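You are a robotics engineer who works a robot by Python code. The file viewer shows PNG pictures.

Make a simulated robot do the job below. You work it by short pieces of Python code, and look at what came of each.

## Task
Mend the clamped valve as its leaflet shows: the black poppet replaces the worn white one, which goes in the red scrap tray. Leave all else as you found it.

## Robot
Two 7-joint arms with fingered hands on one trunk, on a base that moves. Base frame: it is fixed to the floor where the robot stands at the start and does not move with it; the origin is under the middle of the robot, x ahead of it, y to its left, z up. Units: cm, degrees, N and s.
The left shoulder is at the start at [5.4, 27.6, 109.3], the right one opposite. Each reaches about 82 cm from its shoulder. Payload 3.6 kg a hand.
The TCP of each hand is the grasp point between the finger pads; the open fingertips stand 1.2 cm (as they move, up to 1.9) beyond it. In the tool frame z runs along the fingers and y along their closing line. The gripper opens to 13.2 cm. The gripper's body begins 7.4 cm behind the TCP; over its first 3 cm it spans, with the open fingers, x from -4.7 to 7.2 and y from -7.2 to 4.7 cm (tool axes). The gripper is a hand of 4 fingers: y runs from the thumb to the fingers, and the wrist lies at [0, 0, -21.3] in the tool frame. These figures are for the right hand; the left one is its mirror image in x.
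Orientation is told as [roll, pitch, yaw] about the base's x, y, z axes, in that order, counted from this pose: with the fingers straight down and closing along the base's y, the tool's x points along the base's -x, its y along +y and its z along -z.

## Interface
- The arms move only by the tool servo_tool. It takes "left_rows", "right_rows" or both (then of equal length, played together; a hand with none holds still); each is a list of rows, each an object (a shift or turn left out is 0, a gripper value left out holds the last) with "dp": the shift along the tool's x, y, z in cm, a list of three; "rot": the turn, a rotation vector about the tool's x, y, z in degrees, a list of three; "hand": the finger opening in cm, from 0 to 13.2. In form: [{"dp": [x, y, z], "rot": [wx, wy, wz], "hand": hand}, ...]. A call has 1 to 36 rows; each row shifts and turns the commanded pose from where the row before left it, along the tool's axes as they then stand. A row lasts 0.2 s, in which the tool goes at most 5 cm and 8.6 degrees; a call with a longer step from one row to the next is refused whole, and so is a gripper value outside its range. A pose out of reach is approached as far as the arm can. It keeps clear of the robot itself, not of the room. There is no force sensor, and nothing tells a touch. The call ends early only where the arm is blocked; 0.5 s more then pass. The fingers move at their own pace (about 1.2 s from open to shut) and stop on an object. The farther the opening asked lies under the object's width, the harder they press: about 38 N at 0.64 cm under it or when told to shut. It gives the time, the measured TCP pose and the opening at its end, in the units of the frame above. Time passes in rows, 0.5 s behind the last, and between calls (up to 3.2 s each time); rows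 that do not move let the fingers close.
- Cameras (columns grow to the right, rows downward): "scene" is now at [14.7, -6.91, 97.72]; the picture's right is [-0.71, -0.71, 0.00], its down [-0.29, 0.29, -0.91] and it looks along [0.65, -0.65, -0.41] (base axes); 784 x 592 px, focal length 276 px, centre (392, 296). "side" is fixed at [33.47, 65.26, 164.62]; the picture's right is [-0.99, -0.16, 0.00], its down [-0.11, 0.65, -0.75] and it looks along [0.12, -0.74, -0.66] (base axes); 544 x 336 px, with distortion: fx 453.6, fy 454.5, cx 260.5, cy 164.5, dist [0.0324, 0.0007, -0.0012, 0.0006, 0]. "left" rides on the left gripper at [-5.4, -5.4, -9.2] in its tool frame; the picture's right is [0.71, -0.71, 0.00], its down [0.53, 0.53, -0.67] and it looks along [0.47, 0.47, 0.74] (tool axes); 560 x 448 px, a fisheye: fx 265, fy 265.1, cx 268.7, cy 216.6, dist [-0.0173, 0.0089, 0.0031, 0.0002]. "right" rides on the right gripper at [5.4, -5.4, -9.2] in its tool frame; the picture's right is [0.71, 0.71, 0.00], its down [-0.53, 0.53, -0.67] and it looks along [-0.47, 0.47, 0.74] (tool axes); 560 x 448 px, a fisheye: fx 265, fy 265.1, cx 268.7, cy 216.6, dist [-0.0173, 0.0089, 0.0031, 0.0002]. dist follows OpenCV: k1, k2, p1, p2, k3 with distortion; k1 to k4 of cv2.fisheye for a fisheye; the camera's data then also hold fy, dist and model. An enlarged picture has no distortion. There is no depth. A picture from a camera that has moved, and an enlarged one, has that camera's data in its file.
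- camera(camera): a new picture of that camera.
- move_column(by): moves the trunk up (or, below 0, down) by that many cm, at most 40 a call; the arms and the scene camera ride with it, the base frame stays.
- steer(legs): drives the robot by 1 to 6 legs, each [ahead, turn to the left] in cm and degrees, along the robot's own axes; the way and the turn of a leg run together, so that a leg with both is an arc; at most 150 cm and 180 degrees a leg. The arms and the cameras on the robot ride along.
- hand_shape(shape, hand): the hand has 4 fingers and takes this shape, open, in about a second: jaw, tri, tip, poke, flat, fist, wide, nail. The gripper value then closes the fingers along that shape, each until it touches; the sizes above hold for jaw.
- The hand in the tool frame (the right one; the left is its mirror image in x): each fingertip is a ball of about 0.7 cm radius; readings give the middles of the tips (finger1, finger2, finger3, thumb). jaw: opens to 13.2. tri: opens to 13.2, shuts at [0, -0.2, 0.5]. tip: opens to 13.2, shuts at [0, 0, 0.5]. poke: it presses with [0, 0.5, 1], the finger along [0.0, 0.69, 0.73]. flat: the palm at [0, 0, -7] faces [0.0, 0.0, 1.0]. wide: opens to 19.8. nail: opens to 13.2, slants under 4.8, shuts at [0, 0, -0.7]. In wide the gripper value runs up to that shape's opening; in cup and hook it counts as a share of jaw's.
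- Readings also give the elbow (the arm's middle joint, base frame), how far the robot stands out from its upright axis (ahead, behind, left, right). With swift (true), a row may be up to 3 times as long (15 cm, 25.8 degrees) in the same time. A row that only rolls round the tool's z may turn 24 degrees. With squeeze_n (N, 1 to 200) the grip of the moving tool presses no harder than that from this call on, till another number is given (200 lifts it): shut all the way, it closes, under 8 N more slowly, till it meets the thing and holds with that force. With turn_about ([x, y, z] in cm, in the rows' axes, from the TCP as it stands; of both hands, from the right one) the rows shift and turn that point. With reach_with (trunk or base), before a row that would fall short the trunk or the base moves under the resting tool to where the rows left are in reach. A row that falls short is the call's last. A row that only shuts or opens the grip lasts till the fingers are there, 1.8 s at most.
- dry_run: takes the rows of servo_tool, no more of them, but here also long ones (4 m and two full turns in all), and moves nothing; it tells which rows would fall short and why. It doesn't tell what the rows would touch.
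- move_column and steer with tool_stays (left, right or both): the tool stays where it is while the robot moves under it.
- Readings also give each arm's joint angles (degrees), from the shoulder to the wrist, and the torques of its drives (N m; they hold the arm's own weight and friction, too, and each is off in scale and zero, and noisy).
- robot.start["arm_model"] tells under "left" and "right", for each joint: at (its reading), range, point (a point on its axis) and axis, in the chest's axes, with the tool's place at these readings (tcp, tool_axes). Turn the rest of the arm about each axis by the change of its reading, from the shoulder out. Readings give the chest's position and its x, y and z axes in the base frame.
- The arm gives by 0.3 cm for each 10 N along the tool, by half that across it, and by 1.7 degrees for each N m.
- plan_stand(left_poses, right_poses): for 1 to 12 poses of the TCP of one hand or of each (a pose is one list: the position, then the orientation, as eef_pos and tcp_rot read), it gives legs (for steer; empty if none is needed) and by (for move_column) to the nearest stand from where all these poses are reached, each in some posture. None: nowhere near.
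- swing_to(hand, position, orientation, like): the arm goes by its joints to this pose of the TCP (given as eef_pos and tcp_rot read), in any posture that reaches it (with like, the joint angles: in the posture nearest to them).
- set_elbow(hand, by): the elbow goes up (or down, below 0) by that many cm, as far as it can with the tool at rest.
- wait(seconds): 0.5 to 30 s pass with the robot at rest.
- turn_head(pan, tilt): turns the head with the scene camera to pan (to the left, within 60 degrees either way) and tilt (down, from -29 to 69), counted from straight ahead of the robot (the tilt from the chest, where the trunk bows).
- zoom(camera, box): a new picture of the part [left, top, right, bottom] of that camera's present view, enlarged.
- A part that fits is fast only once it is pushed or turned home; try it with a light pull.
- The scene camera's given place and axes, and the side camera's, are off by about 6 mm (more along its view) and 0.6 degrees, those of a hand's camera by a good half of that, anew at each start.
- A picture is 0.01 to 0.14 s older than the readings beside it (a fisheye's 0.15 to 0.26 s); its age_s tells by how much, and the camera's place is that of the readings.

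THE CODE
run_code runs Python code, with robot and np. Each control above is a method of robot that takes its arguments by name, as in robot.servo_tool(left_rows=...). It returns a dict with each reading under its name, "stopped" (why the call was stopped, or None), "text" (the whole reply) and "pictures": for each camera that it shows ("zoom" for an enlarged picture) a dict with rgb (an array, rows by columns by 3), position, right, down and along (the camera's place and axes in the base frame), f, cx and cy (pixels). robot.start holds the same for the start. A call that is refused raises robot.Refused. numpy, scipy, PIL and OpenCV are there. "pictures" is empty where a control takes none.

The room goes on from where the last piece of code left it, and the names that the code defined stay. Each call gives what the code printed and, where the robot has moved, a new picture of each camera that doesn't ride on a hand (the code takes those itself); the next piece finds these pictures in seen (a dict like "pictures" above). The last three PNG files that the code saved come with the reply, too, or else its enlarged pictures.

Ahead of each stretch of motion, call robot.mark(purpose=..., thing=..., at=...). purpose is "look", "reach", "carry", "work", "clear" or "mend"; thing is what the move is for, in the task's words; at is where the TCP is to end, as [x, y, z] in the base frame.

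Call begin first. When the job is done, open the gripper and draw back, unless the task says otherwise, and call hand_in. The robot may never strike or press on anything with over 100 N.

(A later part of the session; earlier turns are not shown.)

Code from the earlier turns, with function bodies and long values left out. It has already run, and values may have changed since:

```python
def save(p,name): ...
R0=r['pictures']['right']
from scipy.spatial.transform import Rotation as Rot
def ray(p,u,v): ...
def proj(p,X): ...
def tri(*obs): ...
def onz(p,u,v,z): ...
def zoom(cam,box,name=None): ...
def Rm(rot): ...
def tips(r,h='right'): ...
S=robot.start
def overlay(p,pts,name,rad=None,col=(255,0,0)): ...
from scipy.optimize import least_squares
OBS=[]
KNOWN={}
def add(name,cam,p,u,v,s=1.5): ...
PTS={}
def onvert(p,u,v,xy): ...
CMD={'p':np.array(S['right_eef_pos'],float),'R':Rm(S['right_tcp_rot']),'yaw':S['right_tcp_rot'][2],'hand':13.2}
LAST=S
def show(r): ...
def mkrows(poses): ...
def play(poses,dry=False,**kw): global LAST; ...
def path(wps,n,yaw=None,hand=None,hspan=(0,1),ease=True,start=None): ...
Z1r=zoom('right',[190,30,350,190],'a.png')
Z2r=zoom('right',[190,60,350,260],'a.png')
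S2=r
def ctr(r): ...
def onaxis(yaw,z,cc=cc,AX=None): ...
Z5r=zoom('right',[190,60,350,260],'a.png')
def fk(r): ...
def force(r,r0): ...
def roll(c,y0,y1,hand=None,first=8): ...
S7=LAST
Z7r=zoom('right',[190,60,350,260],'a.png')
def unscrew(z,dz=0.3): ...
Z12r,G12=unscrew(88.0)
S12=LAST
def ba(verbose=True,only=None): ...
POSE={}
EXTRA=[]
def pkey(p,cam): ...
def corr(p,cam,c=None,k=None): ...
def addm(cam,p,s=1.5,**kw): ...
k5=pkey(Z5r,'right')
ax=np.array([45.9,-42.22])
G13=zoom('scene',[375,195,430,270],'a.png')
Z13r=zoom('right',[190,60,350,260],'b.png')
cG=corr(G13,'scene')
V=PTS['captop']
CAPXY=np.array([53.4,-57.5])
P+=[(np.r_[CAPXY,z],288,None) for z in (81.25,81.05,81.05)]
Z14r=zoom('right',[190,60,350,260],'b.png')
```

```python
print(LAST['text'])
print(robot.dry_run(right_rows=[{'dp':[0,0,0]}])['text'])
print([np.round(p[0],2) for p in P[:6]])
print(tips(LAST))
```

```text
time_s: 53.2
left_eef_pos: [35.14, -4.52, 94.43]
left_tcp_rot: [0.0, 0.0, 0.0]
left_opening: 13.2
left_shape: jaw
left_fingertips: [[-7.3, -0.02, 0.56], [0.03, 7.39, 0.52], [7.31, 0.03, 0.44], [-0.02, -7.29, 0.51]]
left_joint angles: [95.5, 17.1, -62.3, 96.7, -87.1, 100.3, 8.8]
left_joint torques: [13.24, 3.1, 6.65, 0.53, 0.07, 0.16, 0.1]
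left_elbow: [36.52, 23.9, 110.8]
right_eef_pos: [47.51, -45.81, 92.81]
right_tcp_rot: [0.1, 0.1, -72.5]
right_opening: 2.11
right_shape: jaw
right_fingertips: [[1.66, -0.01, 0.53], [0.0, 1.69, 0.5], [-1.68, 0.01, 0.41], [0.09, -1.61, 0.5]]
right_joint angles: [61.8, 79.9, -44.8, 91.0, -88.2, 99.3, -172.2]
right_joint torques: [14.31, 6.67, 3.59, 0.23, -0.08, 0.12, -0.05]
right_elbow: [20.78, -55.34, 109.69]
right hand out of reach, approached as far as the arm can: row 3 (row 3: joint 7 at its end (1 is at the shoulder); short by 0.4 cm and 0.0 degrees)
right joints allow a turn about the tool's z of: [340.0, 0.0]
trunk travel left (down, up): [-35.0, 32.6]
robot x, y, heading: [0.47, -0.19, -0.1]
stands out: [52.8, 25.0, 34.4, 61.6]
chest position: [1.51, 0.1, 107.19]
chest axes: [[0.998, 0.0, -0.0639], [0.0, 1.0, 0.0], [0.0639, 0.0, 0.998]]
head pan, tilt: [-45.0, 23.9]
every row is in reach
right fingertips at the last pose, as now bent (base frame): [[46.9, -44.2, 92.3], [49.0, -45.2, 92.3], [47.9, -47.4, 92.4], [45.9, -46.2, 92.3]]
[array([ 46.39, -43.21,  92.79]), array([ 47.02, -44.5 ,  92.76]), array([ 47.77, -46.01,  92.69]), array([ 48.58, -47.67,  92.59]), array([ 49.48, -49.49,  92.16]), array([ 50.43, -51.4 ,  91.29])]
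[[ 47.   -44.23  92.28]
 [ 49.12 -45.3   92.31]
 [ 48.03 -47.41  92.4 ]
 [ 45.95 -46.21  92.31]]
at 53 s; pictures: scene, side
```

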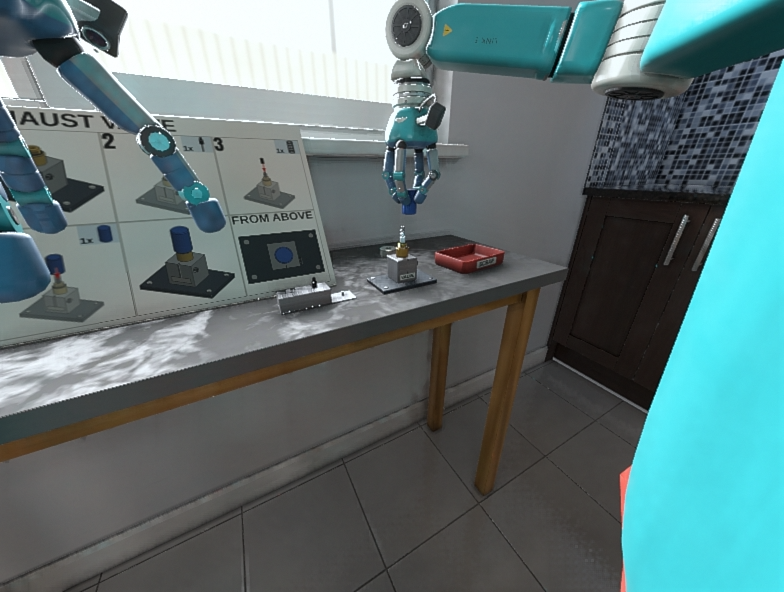

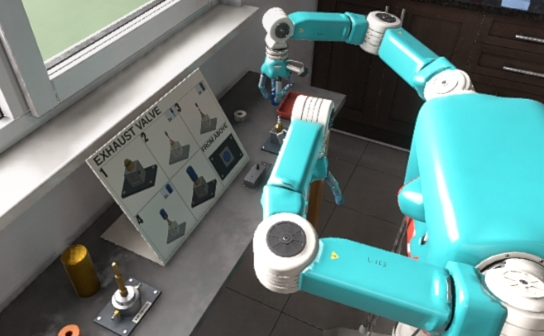

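```python
import re,ast
def cmdpose(n=14):
    rng=np.random.default_rng(1);D=[]
    for i in range(n):
        dp=rng.uniform(-8,8,3)*[1,1,.6];rz=float(rng.uniform(0,180))*(1 if LAST['right_joint angles'][6]<0 else -1)
        t=robot.dry_run(right_rows=[{'dp':[float(x) for x in dp],'rot':[0,0,rz]}])['text']
        m=re.search(r'base frame\): (\[\[.*?\]\])',t)
        if m and 'every row is in reach' in t: D.append((dp,rz,np.array(ast.literal_eval(m.group(1)))))
    ft=np.array(LAST['right_fingertips'])
    def f(x):
        R=Rm(x[3:6]);return np.concatenate([(x[:3]+(dp+(ft+x[6:].reshape(4,3))@Rot.from_euler('z',rz,degrees=True).as_matrix().T)@R.T-T).ravel()/0.03 for dp,rz,T in D]+[x[6:]/0.04])
    s=least_squares(f,np.r_[LAST['right_eef_pos'],LAST['right_tcp_rot'],np.zeros(12)])
    print('commanded',s.x[:6],'rms',np.sqrt(np.mean(s.fun**2)),len(D))
    return s.x[:6]
def sync(yawhint):
    x=cmdpose();CMD['p']=x[:3].copy();CMD['R']=Rm(x[3:]);CMD['yaw']=x[5]+360*np.round((yawhint-x[5])/360)
_play=play
def play(poses,dry=False,**kw):
    t=robot.dry_run(right_rows=mkrows(poses)[0])['text']
    if dry or 'every row is in reach' not in t:
        print(t)
        if dry: return
        raise RuntimeError('not in reach')
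    r=_play(poses,**kw)
    if 'out of reach' in r['text']: print(r['text'])
    return r
sync(288)
CAPXY=np.array([53.4,-57.5])
P=path([[50.5,-51.8,91],[53.0,-56.8,86],[53.4,-57.5,83.2],[53.4,-57.5,81.6]],11,yaw=250)
P=[(p,CMD['yaw']+(250-CMD['yaw'])*min(1,(i+1)/8),h) for i,(p,y,h) in enumerate(P)]
P+=[(np.r_[CAPXY,z],250,None) for z in (81.25,81.05,81.05)]
play(P,dry=True)
```

```text
commanded [ 47.42 -45.76  92.78   0.15   0.16 -72.38] rms 0.8088769349826888 13
every row is in reach
right fingertips at the last pose, as now bent (base frame): [[54.0, -56.0, 80.6], [55.0, -58.1, 80.6], [52.8, -59.1, 80.7], [51.9, -57.0, 80.6]]
at 53 s; pictures: scene, side
```

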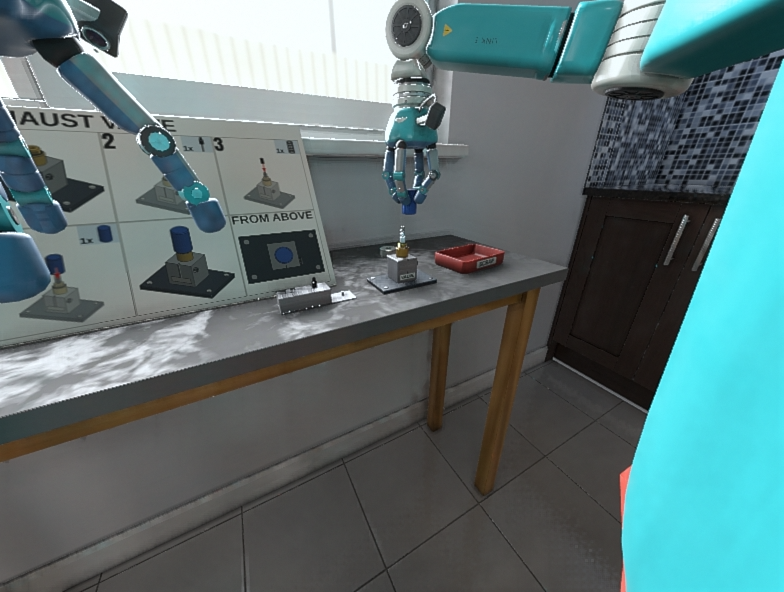

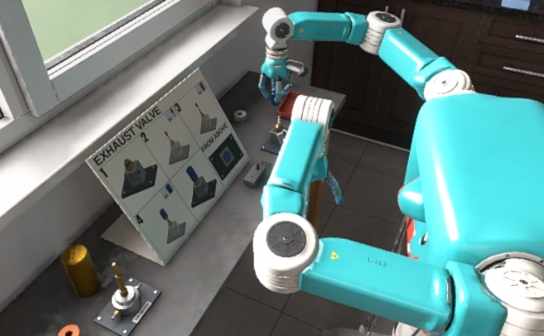

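```python
robot.mark(purpose='carry',thing='blue cap (to a free spot on the table)',at=[53.4,-57.5,81.05])
r=play(P)
print(force(LAST,S2));cmdpose()
G14=zoom('scene',[400,215,455,270],'a.png')
Z15r=zoom('right',[190,60,350,260],'b.png')
```

```text
t 56.5 stopped None pos [53.44, -57.43, 81.16] rot [-0.1, -0.1, -109.9] open 2.17
 tips [[1.66, -0.01, 0.53], [0.0, 1.69, 0.5], [-1.68, 0.01, 0.41], [0.09, -1.61, 0.5]]
 q [60.0, 66.3, -50.5, 50.4, -97.4, 87.6, -165.4] tau [17.29, 8.29, 2.67, 0.41, 0.02, 0.21, 0.04] elbow [24.68, -51.79, 104.04] chest [1.54, 0.09, 107.19]
 cmd [ 53.4  -57.5   81.05] 250 base [0.47, -0.19, -0.1]
[ 0.21  0.1  -2.55]
commanded [  53.42  -57.52   81.08    0.17    0.02 -109.96] rms 0.9072178204355726 7
at 56 s; pictures: scene, side, a.png, b.png
```

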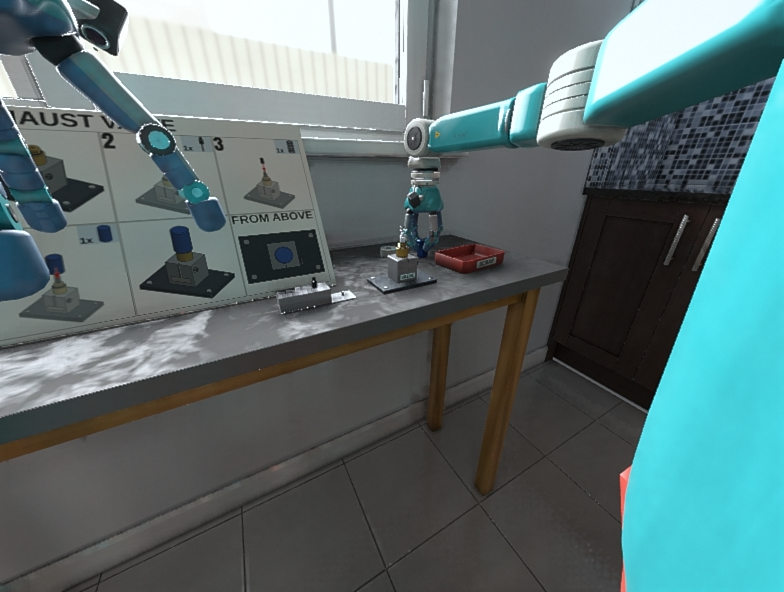

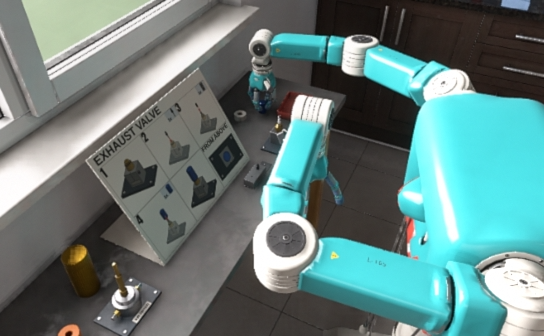

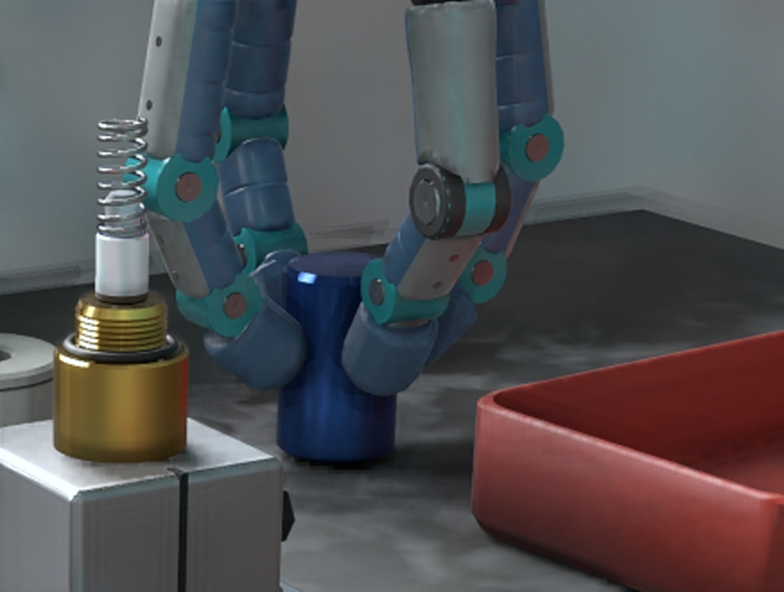

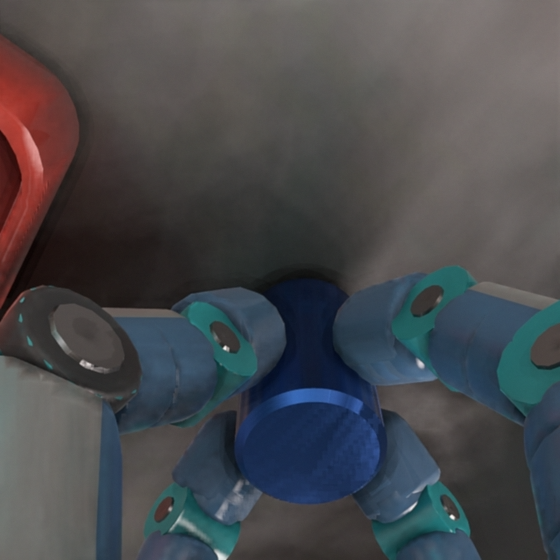

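```python
cG=corr(G14,'scene');d=(CAPXY-cG['position'][:2]);d/=np.linalg.norm(d)
print(onvert(cG,336,462,CAPXY-1.2*d),onvert(cG,277,441,CAPXY),onvert(cG,397,441,CAPXY),onvert(cG,337,264,CAPXY))
Zx=zoom('side',[245,85,285,125],'a.png');Zy=zoom('scene',[412,243,436,263],'b.png')
```

```text
[ 52.68 -56.54  78.43] [ 54.43 -56.65  78.53] [ 52.37 -58.27  78.6 ] [ 53.54 -57.39  82.46]
at 56 s; pictures: a.png, b.png
```

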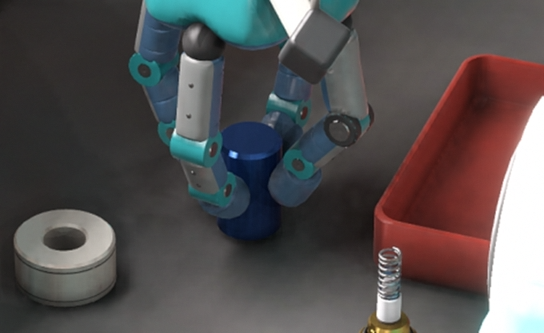

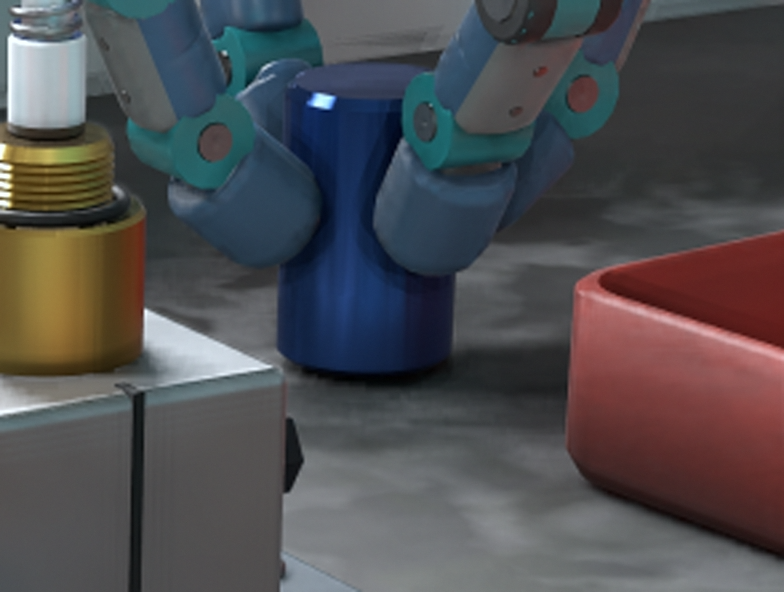

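```python
c=np.r_[CAPXY,80.88]
r=play([(c,250,None),(c,250,None)]);print(force(LAST,S2))
robot.mark(purpose='clear',thing='blue cap',at=[53.4,-57.5,85])
r=play([(c,250,3.8)])
Z16r=zoom('right',[190,60,350,260],'a.png');G16=zoom('scene',[412,243,436,263],'b.png')
robot.mark(purpose='reach',thing='spring',at=[45.85,-42.2,88.5])
P=path([[53.4,-57.5,84.3],[52.3,-55.3,89],[49,-48.5,92.5],[45.85,-42.2,92.5]],12)
P=[(p,250+(285-250)*np.clip((i-3)/8,0,1),h) for i,(p,y,h) in enumerate(P)]
r=play(P)
r=robot.hand_shape(shape='tip',hand='right');LAST=r;CMD['hand']=13.2;show(r)
R17=robot.camera(camera='right')['pictures']['right'];save(R17,'c.png')
```

```text
t 58.1 stopped None pos [53.37, -57.52, 80.95] rot [-0.1, -0.2, -109.9] open 2.18
 tips [[1.66, -0.01, 0.53], [0.0, 1.69, 0.5], [-1.68, 0.01, 0.41], [0.09, -1.61, 0.5]]
 q [60.0, 66.1, -50.6, 50.1, -97.4, 87.3, -165.5] tau [15.67, 7.31, 2.45, 0.18, -0.04, 0.31, 0.03] elbow [25.32, -52.05, 104.24] chest [1.53, 0.1, 107.19]
 cmd [ 53.4  -57.5   80.88] 250 base [0.47, -0.19, -0.1]
[ 0.69  0.31 -0.32]
t 59.3 stopped None pos [53.46, -57.37, 80.9] rot [0.0, -0.2, -109.8] open 3.81
 tips [[2.61, 0.07, 0.54], [0.0, 2.52, 0.45], [-2.42, -0.02, 0.53], [-0.04, -2.45, 0.6]]
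 q [59.8, 66.2, -50.6, 50.3, -97.4, 87.3, -165.4] tau [16.76, 7.5, 2.72, 0.35, 0.02, 0.2, 0.03] elbow [25.21, -52.02, 104.16] chest [1.54, 0.09, 107.19]
 cmd [ 53.4  -57.5   80.88] 250 base [0.47, -0.19, -0.1]
t 62.2 stopped None pos [45.89, -42.23, 92.31] rot [-0.2, 0.0, -74.9] open 3.86
 tips [[2.61, 0.07, 0.54], [0.0, 2.52, 0.45], [-2.42, -0.02, 0.53], [-0.02, -2.64, 0.54]]
 q [61.3, 80.0, -44.8, 99.2, -86.9, 98.7, -161.7] tau [13.97, 7.01, 3.6, -0.05, -0.13, 0.14, -0.07] elbow [20.47, -55.66, 109.63] chest [1.54, 0.09, 107.19]
 cmd [ 45.85 -42.2   92.5 ] 285.0 base [0.47, -0.19, -0.1]
t 63.1 stopped None pos [45.81, -42.15, 92.34] rot [-0.1, -0.1, -75.0] open 12.37
 tips [[9.33, 0.07, -0.79], [0.05, 7.09, 0.62], [-9.29, -0.06, -0.66], [0.04, -7.23, 0.53]]
 q [61.3, 80.0, -44.8, 99.2, -87.1, 98.7, -161.7] tau [14.3, 6.15, 3.64, -0.21, 0.02, 0.19, 0.02] elbow [20.47, -55.66, 109.63] chest [1.53, 0.09, 107.19]
 cmd [ 45.85 -42.2   92.5 ] 285.0 base [0.47, -0.19, -0.1]
at 63 s; pictures: scene, side, a.png, b.png, c.png
```

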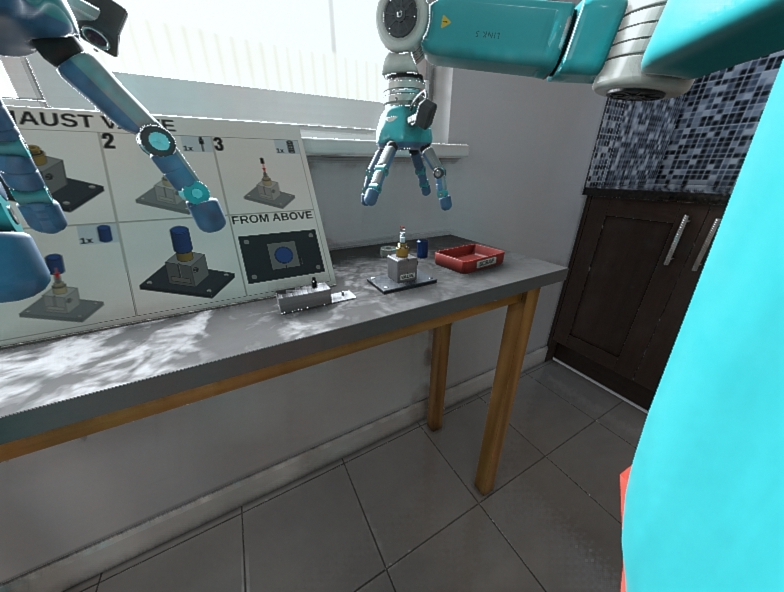

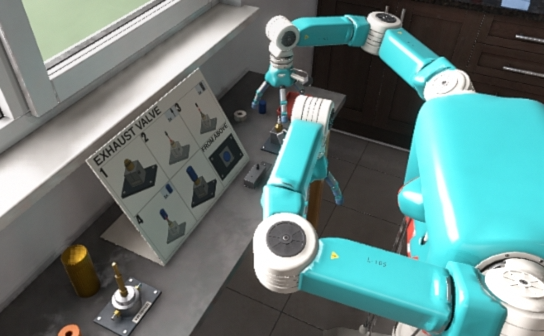

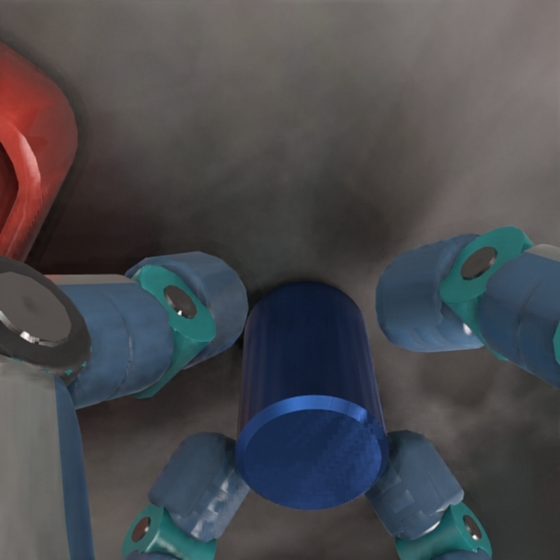

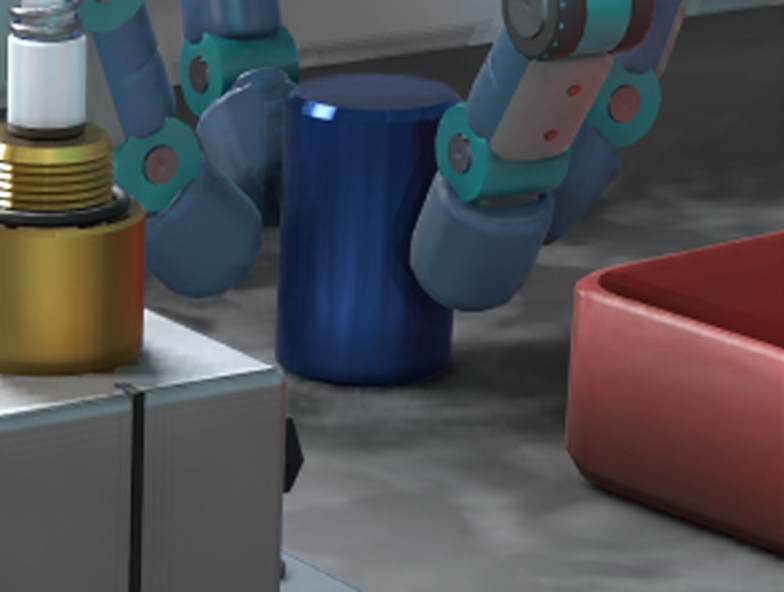

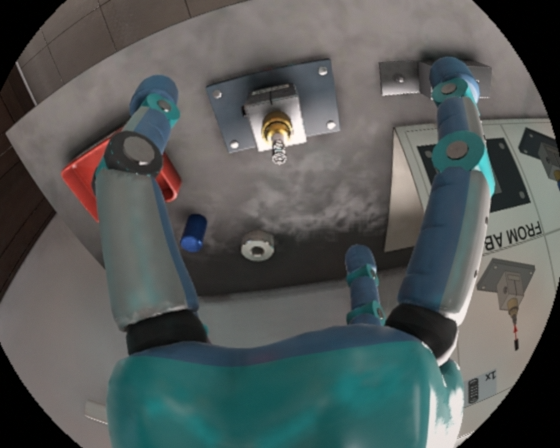

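```python
S17=LAST
Z17a=zoom('right',[195,40,355,180],'a.png')
Z17b=zoom('right',[365,40,445,115],'b.png')
Z17c=zoom('scene',[275,255,375,325],'c.png')
def intool(p,r):
    # hand camera picture expressed in the tool frame
    q=corr(p,'right',k=np.zeros(6));R=Rm(r['right_tcp_rot']);q=dict(q)
    A=np.stack([p['right'],p['down'],p['along']],1)
    return q
A0=np.stack([R0['right'],R0['down'],R0['along']],1);RT=Rm(S['right_tcp_rot'])
print(RT.T@A0, RT.T@(R0['position']-S['right_eef_pos']))
for p,r in ((Z17a,S17),(Z2r,S2),(Z7r,S7),(Z12r,S12)):
    A=np.stack([p['right'],p['down'],p['along']],1);RT=Rm(r['right_tcp_rot'])
    with np.printoptions(precision=4): print((RT.T@A).ravel(), RT.T@(p['position']-r['right_eef_pos']))
```

```text
[[ 0.71 -0.52 -0.47]
 [ 0.7   0.53  0.47]
 [ 0.   -0.67  0.74]] [ 5.37 -5.45 -9.09]
[ 0.7063 -0.5268 -0.4729  0.7079  0.5251  0.4723 -0.0005 -0.6683  0.7438] [ 5.4635 -5.3601 -9.3402]
[ 0.7063 -0.5258 -0.4738  0.7078  0.526   0.4715  0.0013 -0.6684  0.7438] [ 5.4044 -5.4731 -9.291 ]
[ 0.7069 -0.5257 -0.4733  0.7073  0.5254  0.4729  0.0001 -0.669   0.7432] [ 5.4117 -5.5039 -9.1506]
[ 0.7085 -0.526  -0.4704  0.7056  0.529   0.4713  0.001  -0.6659  0.7461] [ 5.3563 -5.3816 -9.2065]
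at 63 s; pictures: a.png, b.png, c.png
```

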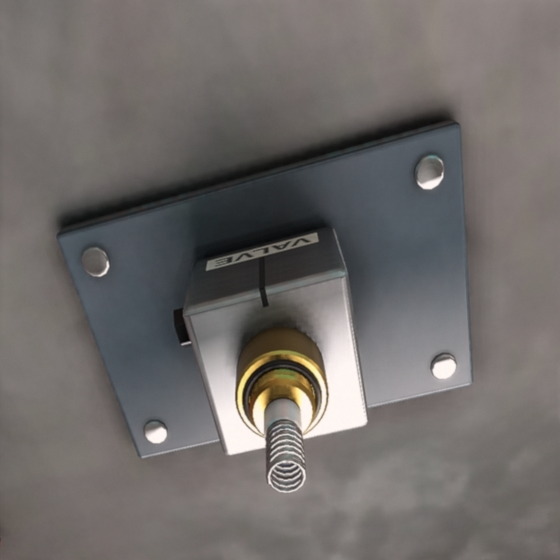

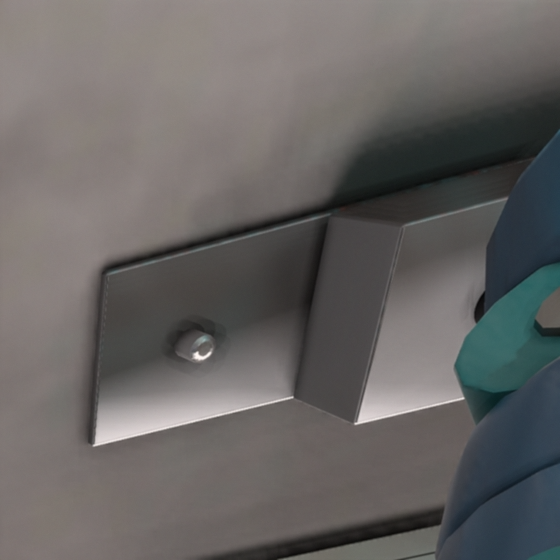

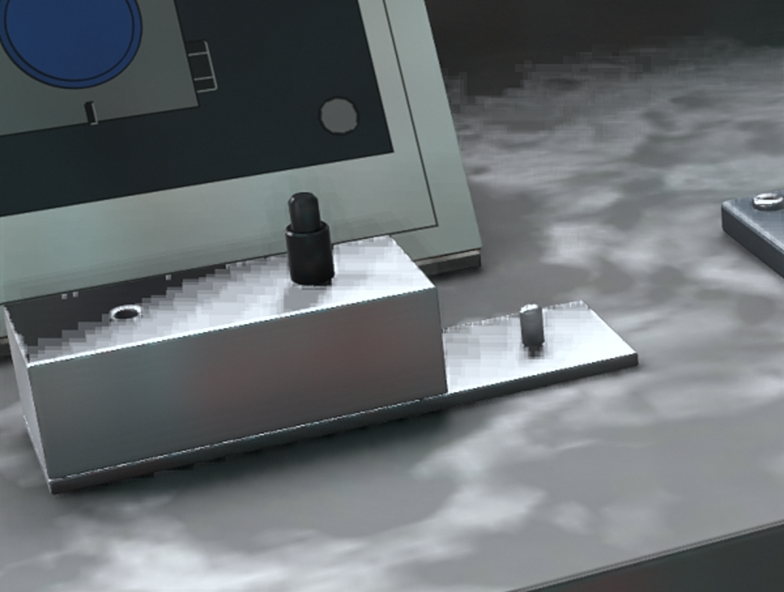

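```python
MA=np.array([[.70711,.70711,0],[0,0,0],[-.4724,.4724,.7441]]);MA[2]/=np.linalg.norm(MA[2]);MA[1]=np.cross(MA[2],MA[0]);MA=MA.T;MP=np.array([5.4,-5.4,-9.2])
def toolpose(p,k=None):
    q=corr(p,'right',c=np.zeros(6),k=k);A=np.stack([q['right'],q['down'],q['along']],1);R=A@MA.T
    return q['position']-R@MP,R
def toolcam(p):
    q=dict(p);q['position']=MP;q['right'],q['down'],q['along']=MA.T
    return corr(q,'right',k=np.zeros(6))
def eul(R): return Rot.from_matrix(R@np.diag([-1.,1,-1])).as_euler('xyz',degrees=True)
addm('right',Z17a,scr_fr=(95.5,262),scr_fl=(429.5,173),scr_br=(156,432.5),scr_bl=(444,366),pl_fr=(57,236),pl_fl=(460,126),pl_br=(139,457),pl_bl=(473,384),slot=(265,305),sprtop=(287.5,475))
addm('right',Z17b,s=2,hp_f=(105,273),hp_b=(92,445),pegtop=(200,348),blk_f=(403,226),blk_b=(356,423),blk_fb=(330,214),blk_bb=(294,398))
addm('scene',Z17c,s=2,hp_f=(637,354),hp_b=(582,302),pegtop=(531,308),blk_f=(436,287),blk_b=(391,237),blk_fb=(446,392),poptop=(302.5,197),hole=(126,313),scr_fl=(768,199),pl_fl=None or (0,0))
OBS.pop()
addm('right',Z13r,scr_fr=(139.5,103),scr_fl=(428,43),scr_br=(184,254),scr_bl=(431,209),pl_fr=(108,78),pl_br=(169,275),pl_bl=(454,226),slot=(285,148))
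addm('right',Z14r,scr_br=(245,171),scr_bl=(518,117),pl_br=(227,197),pl_bl=(542,137),slot=(384,17),sprtop=(422,155))
addm('scene',G13,sprtop=(392,242));addm('scene',G14,sprtop=(123,125))
KNOWN['blk_bb']=(np.array([50.3,-28.8,78.58]),2.);EXTRA.append(lambda P:np.array([P['blk_bb'][2]-P['hp_f'][2],P['blk_fb'][2]-P['hp_f'][2],P['blk_f'][2]-P['blk_b'][2]])/0.02)
ba()
for Z,nm in ((Z1r,[45.68,-42.07,92.5]),(Z2r,[45.72,-41.97,87.45]),(Z7r,[45.9,-42.25,87.6]),(Z13r,[45.9,-42.22,92.8]),(Z14r,[47.42,-45.76,92.78]),(Z17a,[45.85,-42.2,92.5])):
    t,R=toolpose(Z);print(t,eul(R),'minus cmd',t-nm,'| raw',toolpose(Z,np.zeros(6))[0]-nm)
print('cap in hand',onz(toolcam(Z12r),310.5,452.5,-1.4))
```

```text
scene [ 0.84  0.69  0.01 -0.42  0.2   0.44] sd [0.15 0.15 0.16 0.18 0.17 0.15]
side [ 0.13  0.09  0.09  0.07 -0.19 -0.07] sd [0.51 0.47 0.6  0.21 0.22 0.3 ]
right [-0.46  0.34  0.22  0.29 -0.09  0.08] sd [0.06 0.07 0.08 0.18 0.16 0.17]
('right', 22.76, -36.4, 107.77) [ 0.02 -0.02  0.02 -0.05 -0.1  -0.02]
('right', 37.94, -42.76, 96.76) [ 0.12  0.02  0.12  0.07 -0.11 -0.1 ]
('right', 38.13, -42.76, 96.96) [ 0.05  0.01  0.06  0.04 -0.06 -0.09]
('right', 38.37, -42.87, 96.62) [-0.04  0.04  0.06  0.04  0.02 -0.05]
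('right', 38.38, -44.65, 101.85) [ 0.1  -0.08 -0.09 -0.02 -0.07 -0.01]
('right', 39.09, -38.85, 97.38) [-0.13  0.   -0.03 -0.15  0.2  -0.11]
('right', 39.1, -38.83, 102.07) [-0.04  0.05 -0.06  0.05  0.1   0.11]
('right', 39.22, -38.62, 96.91) [-0.04  0.01 -0.09  0.09  0.02 -0.94]
('right', 39.23, -38.24, 101.68) [-0.06 -0.07 -0.09 -0.07  0.15  0.03]
('right', 40.81, -42.18, 102.03) [-0.09 -0.03 -0.02 -0.04  0.04  0.15]
('right', 49.33, -49.05, 96.75) [-0.21  0.05  0.01 -0.07  0.23 -1.92]
('right', 51.34, -36.84, 96.73) [ 0.15 -0.23  0.15 -0.17 -0.21 -3.75]
('scene', 14.7, -6.92, 97.42) [-0.   -0.01  0.01 -0.01 -0.   -0.01]
('scene', 14.7, -6.91, 97.72) [-0.   -0.02 -0.01 -0.01  0.01 -0.  ]
('scene', 14.71, -6.92, 97.61) [-0.02  0.   -0.    0.01  0.01 -0.02]
('scene', 14.71, -6.91, 97.42) [-0.   -0.   -0.    0.01 -0.01 -0.01]
('scene', 14.71, -6.91, 97.48) [ 0.01  0.01 -0.    0.01  0.    0.02]
('scene', 14.72, -6.92, 97.61) [ 0.01  0.01  0.01 -0.   -0.01  0.02]
blk_b [ 50.38 -28.92  80.83] sd [0.09 0.08 0.09] res ri0.03 sc0.05
blk_bb [ 50.45 -28.89  78.55] sd [0.09 0.09 0.09] res ri0.00
blk_f [ 47.42 -28.03  80.83] sd [0.08 0.08 0.09] res ri0.01 sc0.02
blk_fb [ 47.42 -28.02  78.55] sd [0.08 0.08 0.09] res ri0.01 sc0.04
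cap10 [ 45.85 -42.13  89.25] sd [0.05 0.05 0.07] res ri0.01
cap4 [ 45.85 -42.13  89.  ] sd [0.05 0.05 0.07] res ri0.01
cap5 [ 45.85 -42.12  89.03] sd [0.05 0.05 0.07] res ri0.02
cap6 [ 45.86 -42.12  89.07] sd [0.05 0.05 0.07] res ri0.01
cap7 [ 45.85 -42.12  89.06] sd [0.05 0.05 0.07] res ri0.01
captop [ 45.85 -42.12  88.98] sd [0.05 0.05 0.06] res si0.03 ri0.04 sc0.08 ri0.02 sc0.03 ri0.01 ri0.01
hole [ 50.48 -23.27  80.86] sd [0.14 0.1  0.11] res si0.04 ri0.04 sc0.05 sc0.01
hp_b [ 49.25 -32.75  78.54] sd [0.08 0.07 0.09] res si0.04 ri0.10 sc0.03 ri0.03 sc0.02 sc0.03 ri0.01 sc0.03
hp_f [ 46.25 -31.85  78.55] sd [0.07 0.07 0.09] res ri0.02 sc0.05 sc0.01 sc0.02 ri0.02 sc0.02
pegtop [ 48.22 -30.73  79.31] sd [0.08 0.07 0.09] res si0.07 ri0.03 sc0.02 sc0.03 sc0.03 ri0.02 sc0.01
pl_bl [ 50.69 -37.88  79.  ] sd [0.07 0.06 0.08] res ri0.05 sc0.07 sc0.07 ri0.01 ri0.04 ri0.01
pl_br [ 47.58 -48.27  79.02] sd [0.06 0.06 0.09] res ri0.02 ri0.06 ri0.04 ri0.03 ri0.02 ri0.05 ri0.03 ri0.04
pl_fl [ 44.15 -35.96  79.01] sd [0.06 0.06 0.08] res ri0.01 sc0.03 ri0.02 ri0.01 ri0.02 ri0.02 ri0.02 sc0.03 ri0.03 ri0.03
pl_fr [ 41.03 -46.32  79.02] sd [0.05 0.06 0.08] res ri0.03 sc0.02 ri0.06 ri0.01 ri0.03 ri0.02 ri0.01 ri0.02 sc0.03 ri0.01 ri0.02
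poptop [ 49.45 -26.61  82.53] sd [0.13 0.1  0.1 ] res si0.04 ri0.05 sc0.03 sc0.00
scr_bl [ 49.63 -38.47  79.24] sd [0.06 0.06 0.08] res si0.10 sc0.06 sc0.04 ri0.04 ri0.03 sc0.01 ri0.01 ri0.00 ri0.03
scr_br [ 47.01 -47.24  79.24] sd [0.06 0.06 0.08] res ri0.04 ri0.04 ri0.02 ri0.02 ri0.02 ri0.01 ri0.02 ri0.03 ri0.02
scr_fl [ 44.7  -36.99  79.25] sd [0.05 0.05 0.08] res ri0.02 sc0.02 sc0.02 ri0.01 ri0.01 ri0.02 ri0.01 ri0.02 sc0.01 ri0.01 ri0.02 sc2.66 ri0.02
scr_fr [ 42.06 -45.76  79.24] sd [0.05 0.05 0.08] res ri0.01 sc0.08 ri0.04 sc0.02 ri0.01 ri0.02 ri0.04 ri0.01 ri0.01 ri0.01 sc0.03 ri0.00 ri0.01
slot [ 44.28 -41.66  83.37] sd [0.06 0.05 0.11] res ri0.02 ri0.02 ri0.01 ri0.00 ri0.02 ri0.00 ri0.02 ri0.03 ri0.03
sprtop [ 45.91 -42.12  88.4 ] sd [0.06 0.06 0.08] res ri0.02 ri0.02 sc0.01 sc0.01
washer [ 59.71 -52.47  80.36] sd [0.17 0.15 0.13] res si0.06 ri0.04 sc0.10 sc0.03 sc0.07
[ 45.65 -42.08  92.58] [  0.08  -0.06 -24.76] minus cmd [-0.03 -0.01  0.08] | raw [-0.13  0.07  0.16]
[ 45.67 -42.05  87.69] [ -0.01  -0.01 -39.76] minus cmd [-0.05 -0.08  0.24] | raw [-0.19 -0.09  0.09]
[ 45.82 -42.3   87.82] [  0.12   0.03 -41.8 ] minus cmd [-0.08 -0.05  0.22] | raw [-0.15 -0.06  0.16]
[ 45.89 -42.26  92.84] [  0.16  -0.13 -71.99] minus cmd [-0.01 -0.04  0.04] | raw [ 0.04 -0.11  0.11]
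[ 47.5  -45.74  92.82] [ -0.    -0.06 -72.43] minus cmd [0.08 0.02 0.04] | raw [0.17 0.04 0.06]
[ 45.75 -42.16  92.39] [ -0.22  -0.13 -75.04] minus cmd [-0.1   0.04 -0.11] | raw [-0.02  0.12 -0.02]
cap in hand [ 0.21 -0.07 -1.4 ]
at 63 s; pictures: none, as the robot has not moved
```

```python
OBS[:]=[(('scr_bl',)+o[1:] if (o[0]=='scr_fl' and o[3]==768) else o) for o in OBS]
ba(only=['captop','sprtop','pegtop','poptop'])
robot.mark(purpose='reach',thing='spring',at=[45.92,-42.13,88.5])
P=path([[45.93,-42.13,88.45]],7,hand=2.0,hspan=(0,0.75))+[(np.array([45.93,-42.13,88.45]),285,2.0)]
r=play(P);S18=LAST
Z18a=zoom('right',[195,40,355,230],'a.png')
G18=zoom('scene',[375,205,430,260],'b.png')
Z18s=zoom('side',[255,100,305,150],'c.png')
```

```text
scene [ 0.84  0.69  0.02 -0.41  0.2   0.44] sd [0.14 0.15 0.16 0.18 0.17 0.15]
side [ 0.13  0.08  0.12  0.07 -0.19 -0.07] sd [0.51 0.47 0.6  0.21 0.22 0.3 ]
right [-0.46  0.34  0.2   0.29 -0.06  0.06] sd [0.06 0.07 0.08 0.18 0.16 0.17]
captop [ 45.85 -42.12  88.98] sd [0.05 0.05 0.06] res si0.03 ri0.05 sc0.07 ri0.02 sc0.03 ri0.01 ri0.01
pegtop [ 48.22 -30.72  79.33] sd [0.08 0.07 0.09] res si0.07 ri0.03 sc0.02 sc0.02 sc0.02 ri0.02 sc0.02
poptop [ 49.44 -26.6   82.55] sd [0.13 0.1  0.1 ] res si0.04 ri0.06 sc0.02 sc0.01
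sprtop [ 45.9  -42.12  88.41] sd [0.06 0.06 0.08] res ri0.01 ri0.01 sc0.01 sc0.01
t 65.3 stopped None pos [46.05, -42.14, 88.37] rot [-0.1, -0.1, -75.0] open 2.5
 tips [[9.45, 0.06, -0.83], [0.02, 1.81, 0.61], [-9.58, -0.01, -0.98], [-0.04, -2.21, 0.6]]
 q [57.4, 78.7, -46.3, 99.6, -90.0, 94.2, -161.8] tau [14.71, 7.22, 3.66, -0.22, 0.06, 0.18, 0.04] elbow [20.23, -55.67, 107.89] chest [1.53, 0.09, 107.19]
 cmd [ 45.93 -42.13  88.45] 285 base [0.47, -0.19, -0.1]
at 65 s; pictures: scene, side, a.png, b.png, c.png
```

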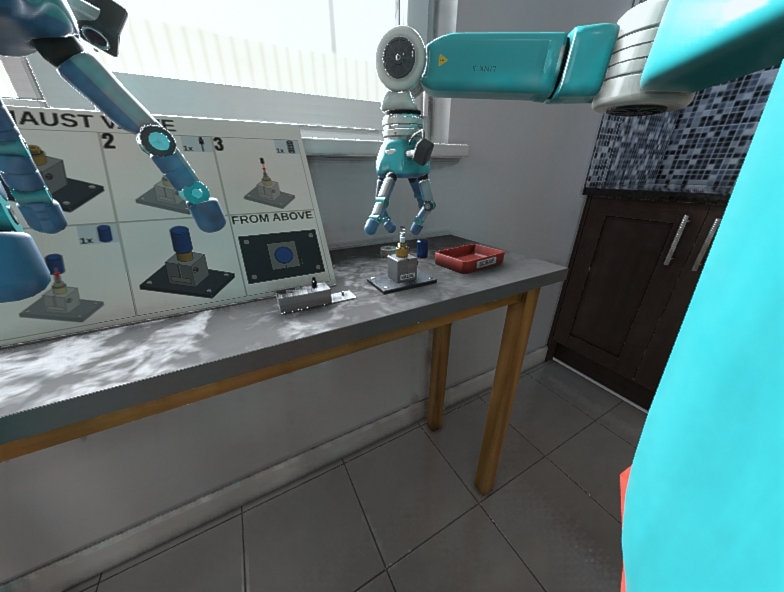

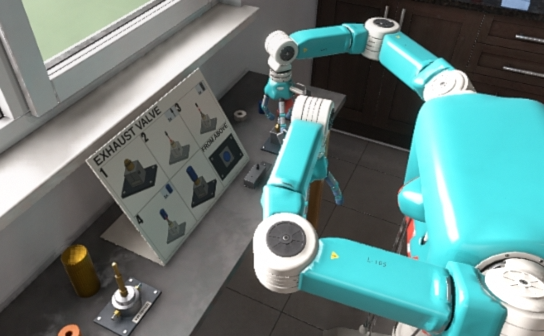

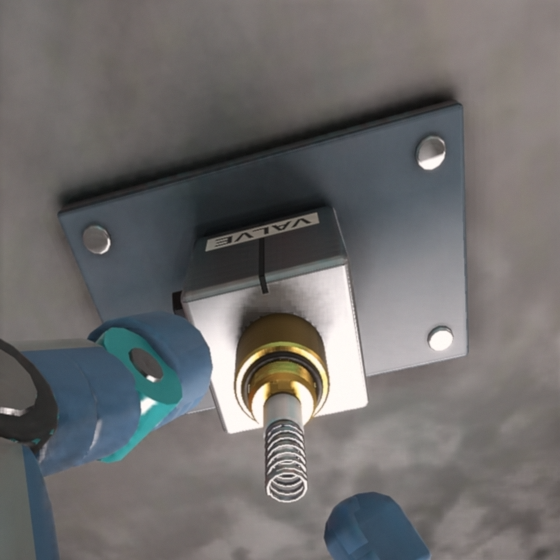

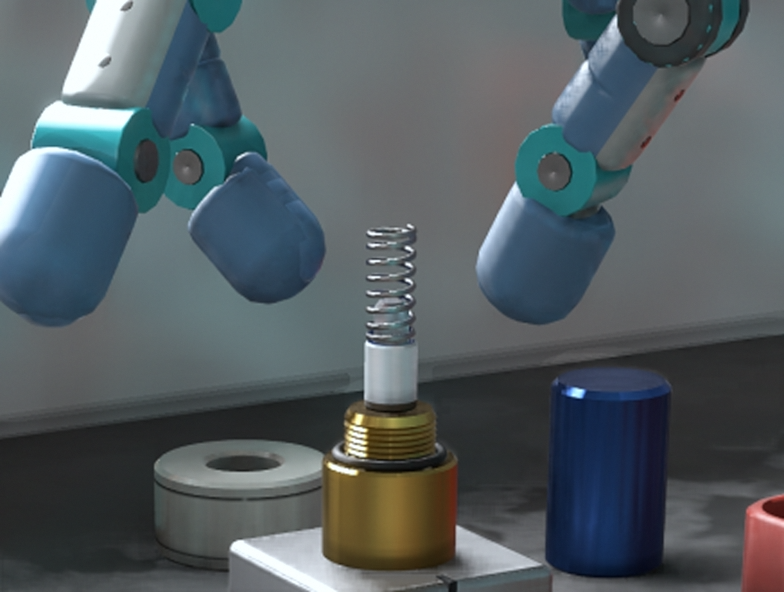

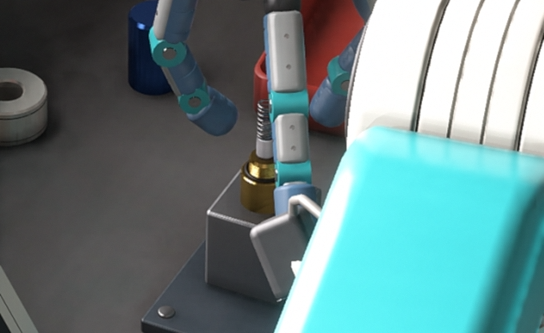

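```python
def pnp(p,obs,cam='right',sig=None,s=1.5):
    sig=np.array(sig or {'right':[.1,.1,.1,.15,.15,.2],'scene':[.05,.05,.05,.06,.06,.06]}[cam])
    X=np.array([PTS[n] for n in obs]);uv=np.array(list(obs.values()),float)
    f=lambda k:np.r_[((proj(corr(p,cam,k=k),X)-uv)/s).ravel(),k/sig]
    r=least_squares(f,np.zeros(6),diff_step=None,x_scale=sig,loss='soft_l1',f_scale=2);POSE[pkey(p,cam)]=r.x
    print('pnp',r.x,'res px',np.round(np.linalg.norm((r.fun[:-6]*s).reshape(-1,2),axis=1),1))
    if cam=='right':
        t,R=toolpose(p);print(' true tcp',t,eul(R),'minus cmd',t-CMD['p']);return t,R
t,R=pnp(Z18a,dict(scr_fr=(97,240),scr_fl=(431,153),scr_bl=(441,339),pl_fr=(58,214),pl_fl=(463,105),pl_bl=(468,355),slot=(266,293),sprtop=(286.5,487)))
print('spring top in tool',R.T@(PTS['sprtop']-t))
```

```text
pnp [-0.05 -0.03 -0.1  -0.09  0.06  0.05] res px [0.5 0.5 0.2 0.1 1.6 0.9 1.3 1.3]
 true tcp [ 45.88 -42.15  88.39] [ -0.2   -0.14 -75.02] minus cmd [-0.05 -0.02 -0.06]
spring top in tool [ 0.03  0.03 -0.01]
at 65 s; pictures: none, as the robot has not moved
```

```python
c=np.array([45.94,-42.12,88.58])
r=play([(c,285,1.5),(c,285,0.0),(c,285,0.0)],squeeze_n=4);S19=LAST
Z19a=zoom('right',[195,40,355,230],'a.png')
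G19=zoom('scene',[375,205,430,260],'b.png')
Z19b=zoom('right',[245,150,315,220],'c.png')
```

```text
t 67.0 stopped None pos [45.94, -42.33, 88.44] rot [-0.1, -0.1, -75.0] open 0.27
 tips [[8.94, 0.0, -0.35], [-0.06, 0.74, 0.6], [-8.76, -0.03, -0.31], [0.01, -1.15, 0.47]]
 q [57.5, 78.8, -46.2, 99.5, -90.0, 94.3, -161.9] tau [14.11, 6.71, 3.53, 0.0, 0.06, 0.28, 0.03] elbow [20.23, -55.64, 107.65] chest [1.53, 0.09, 107.19]
 cmd [ 45.94 -42.12  88.58] 285 base [0.47, -0.19, -0.1]
at 67 s; pictures: scene, side, a.png, b.png, c.png
```

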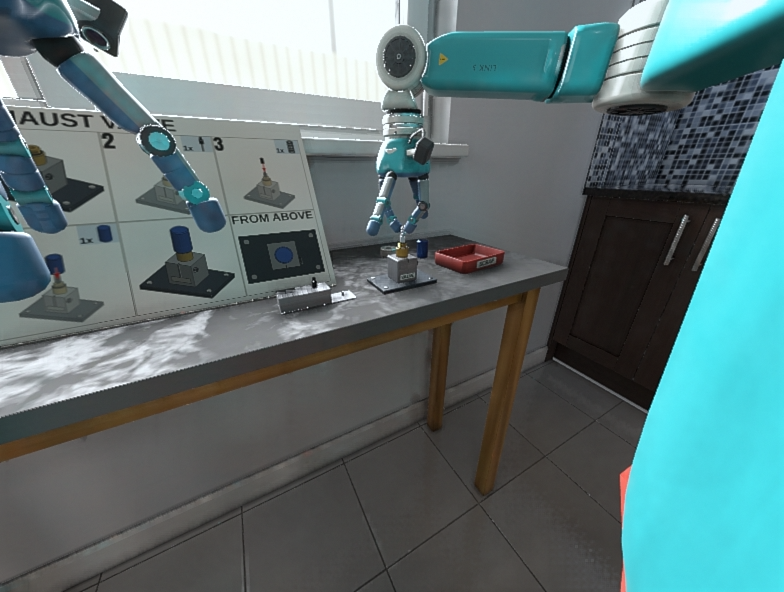

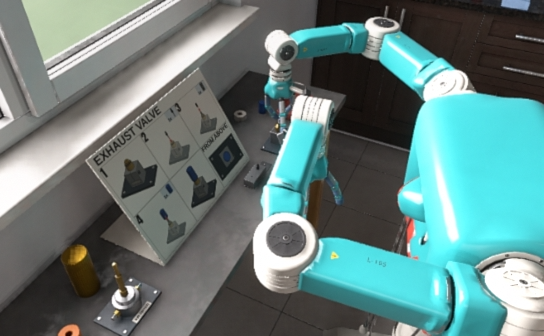

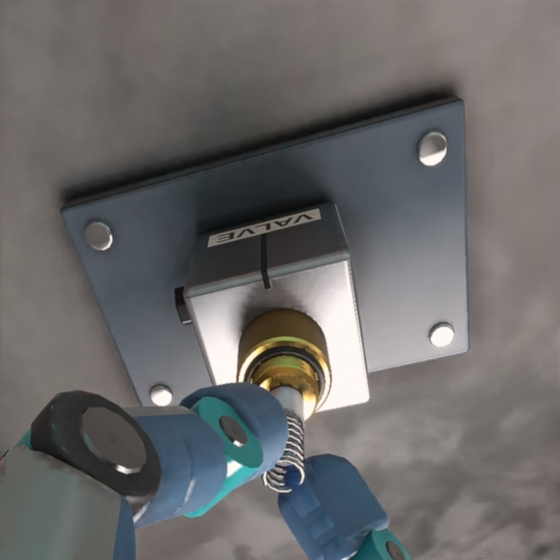

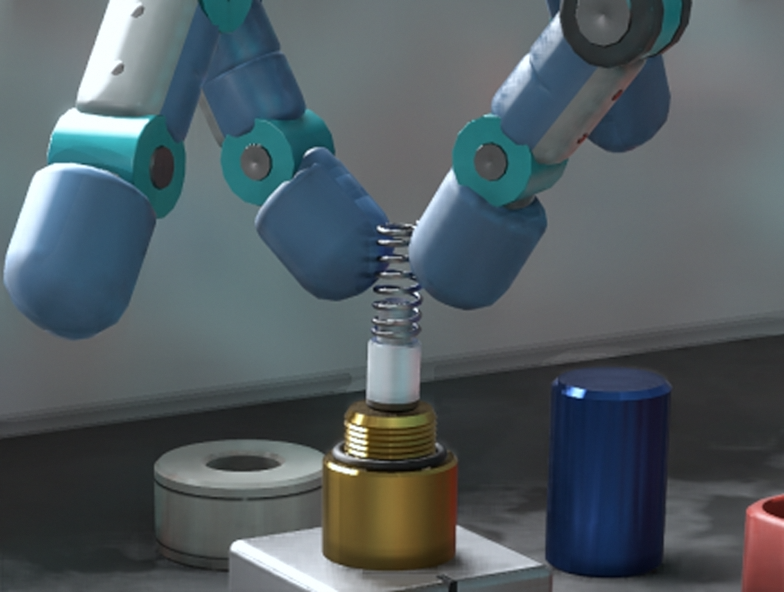

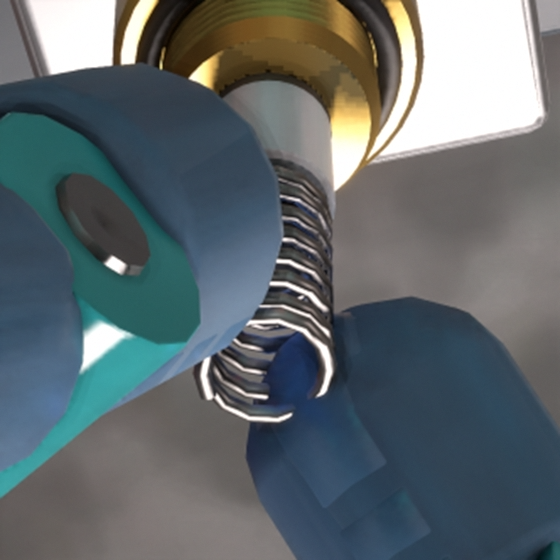

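```python
robot.mark(purpose='carry',thing='spring (to the peg of the holder)',at=[48.3,-30.7,80.5])
b=np.array([46.06,-42.09])
r=play([(np.r_[b,z],285,None) for z in (88.7,89.0,89.4,89.9,90.3,90.4)]);S20=LAST
G20=zoom('scene',[375,200,430,255],'b.png')
Z20a=zoom('right',[195,40,355,230],'a.png')
Z20b=zoom('right',[245,150,315,220],'c.png')
```

```text
t 68.5 stopped None pos [46.13, -42.16, 90.36] rot [-0.1, -0.1, -75.0] open 0.27
 tips [[8.41, 0.03, -0.02], [-0.06, 0.74, 0.6], [-8.71, -0.06, -0.19], [0.01, -1.15, 0.47]]
 q [59.4, 79.1, -45.5, 99.2, -88.7, 96.5, -161.8] tau [14.56, 6.8, 3.54, -0.05, 0.09, 0.25, -0.01] elbow [20.57, -55.37, 108.65] chest [1.52, 0.09, 107.19]
 cmd [ 46.06 -42.09  90.4 ] 285 base [0.47, -0.19, -0.1]
at 68 s; pictures: scene, side, b.png, a.png, c.png
```

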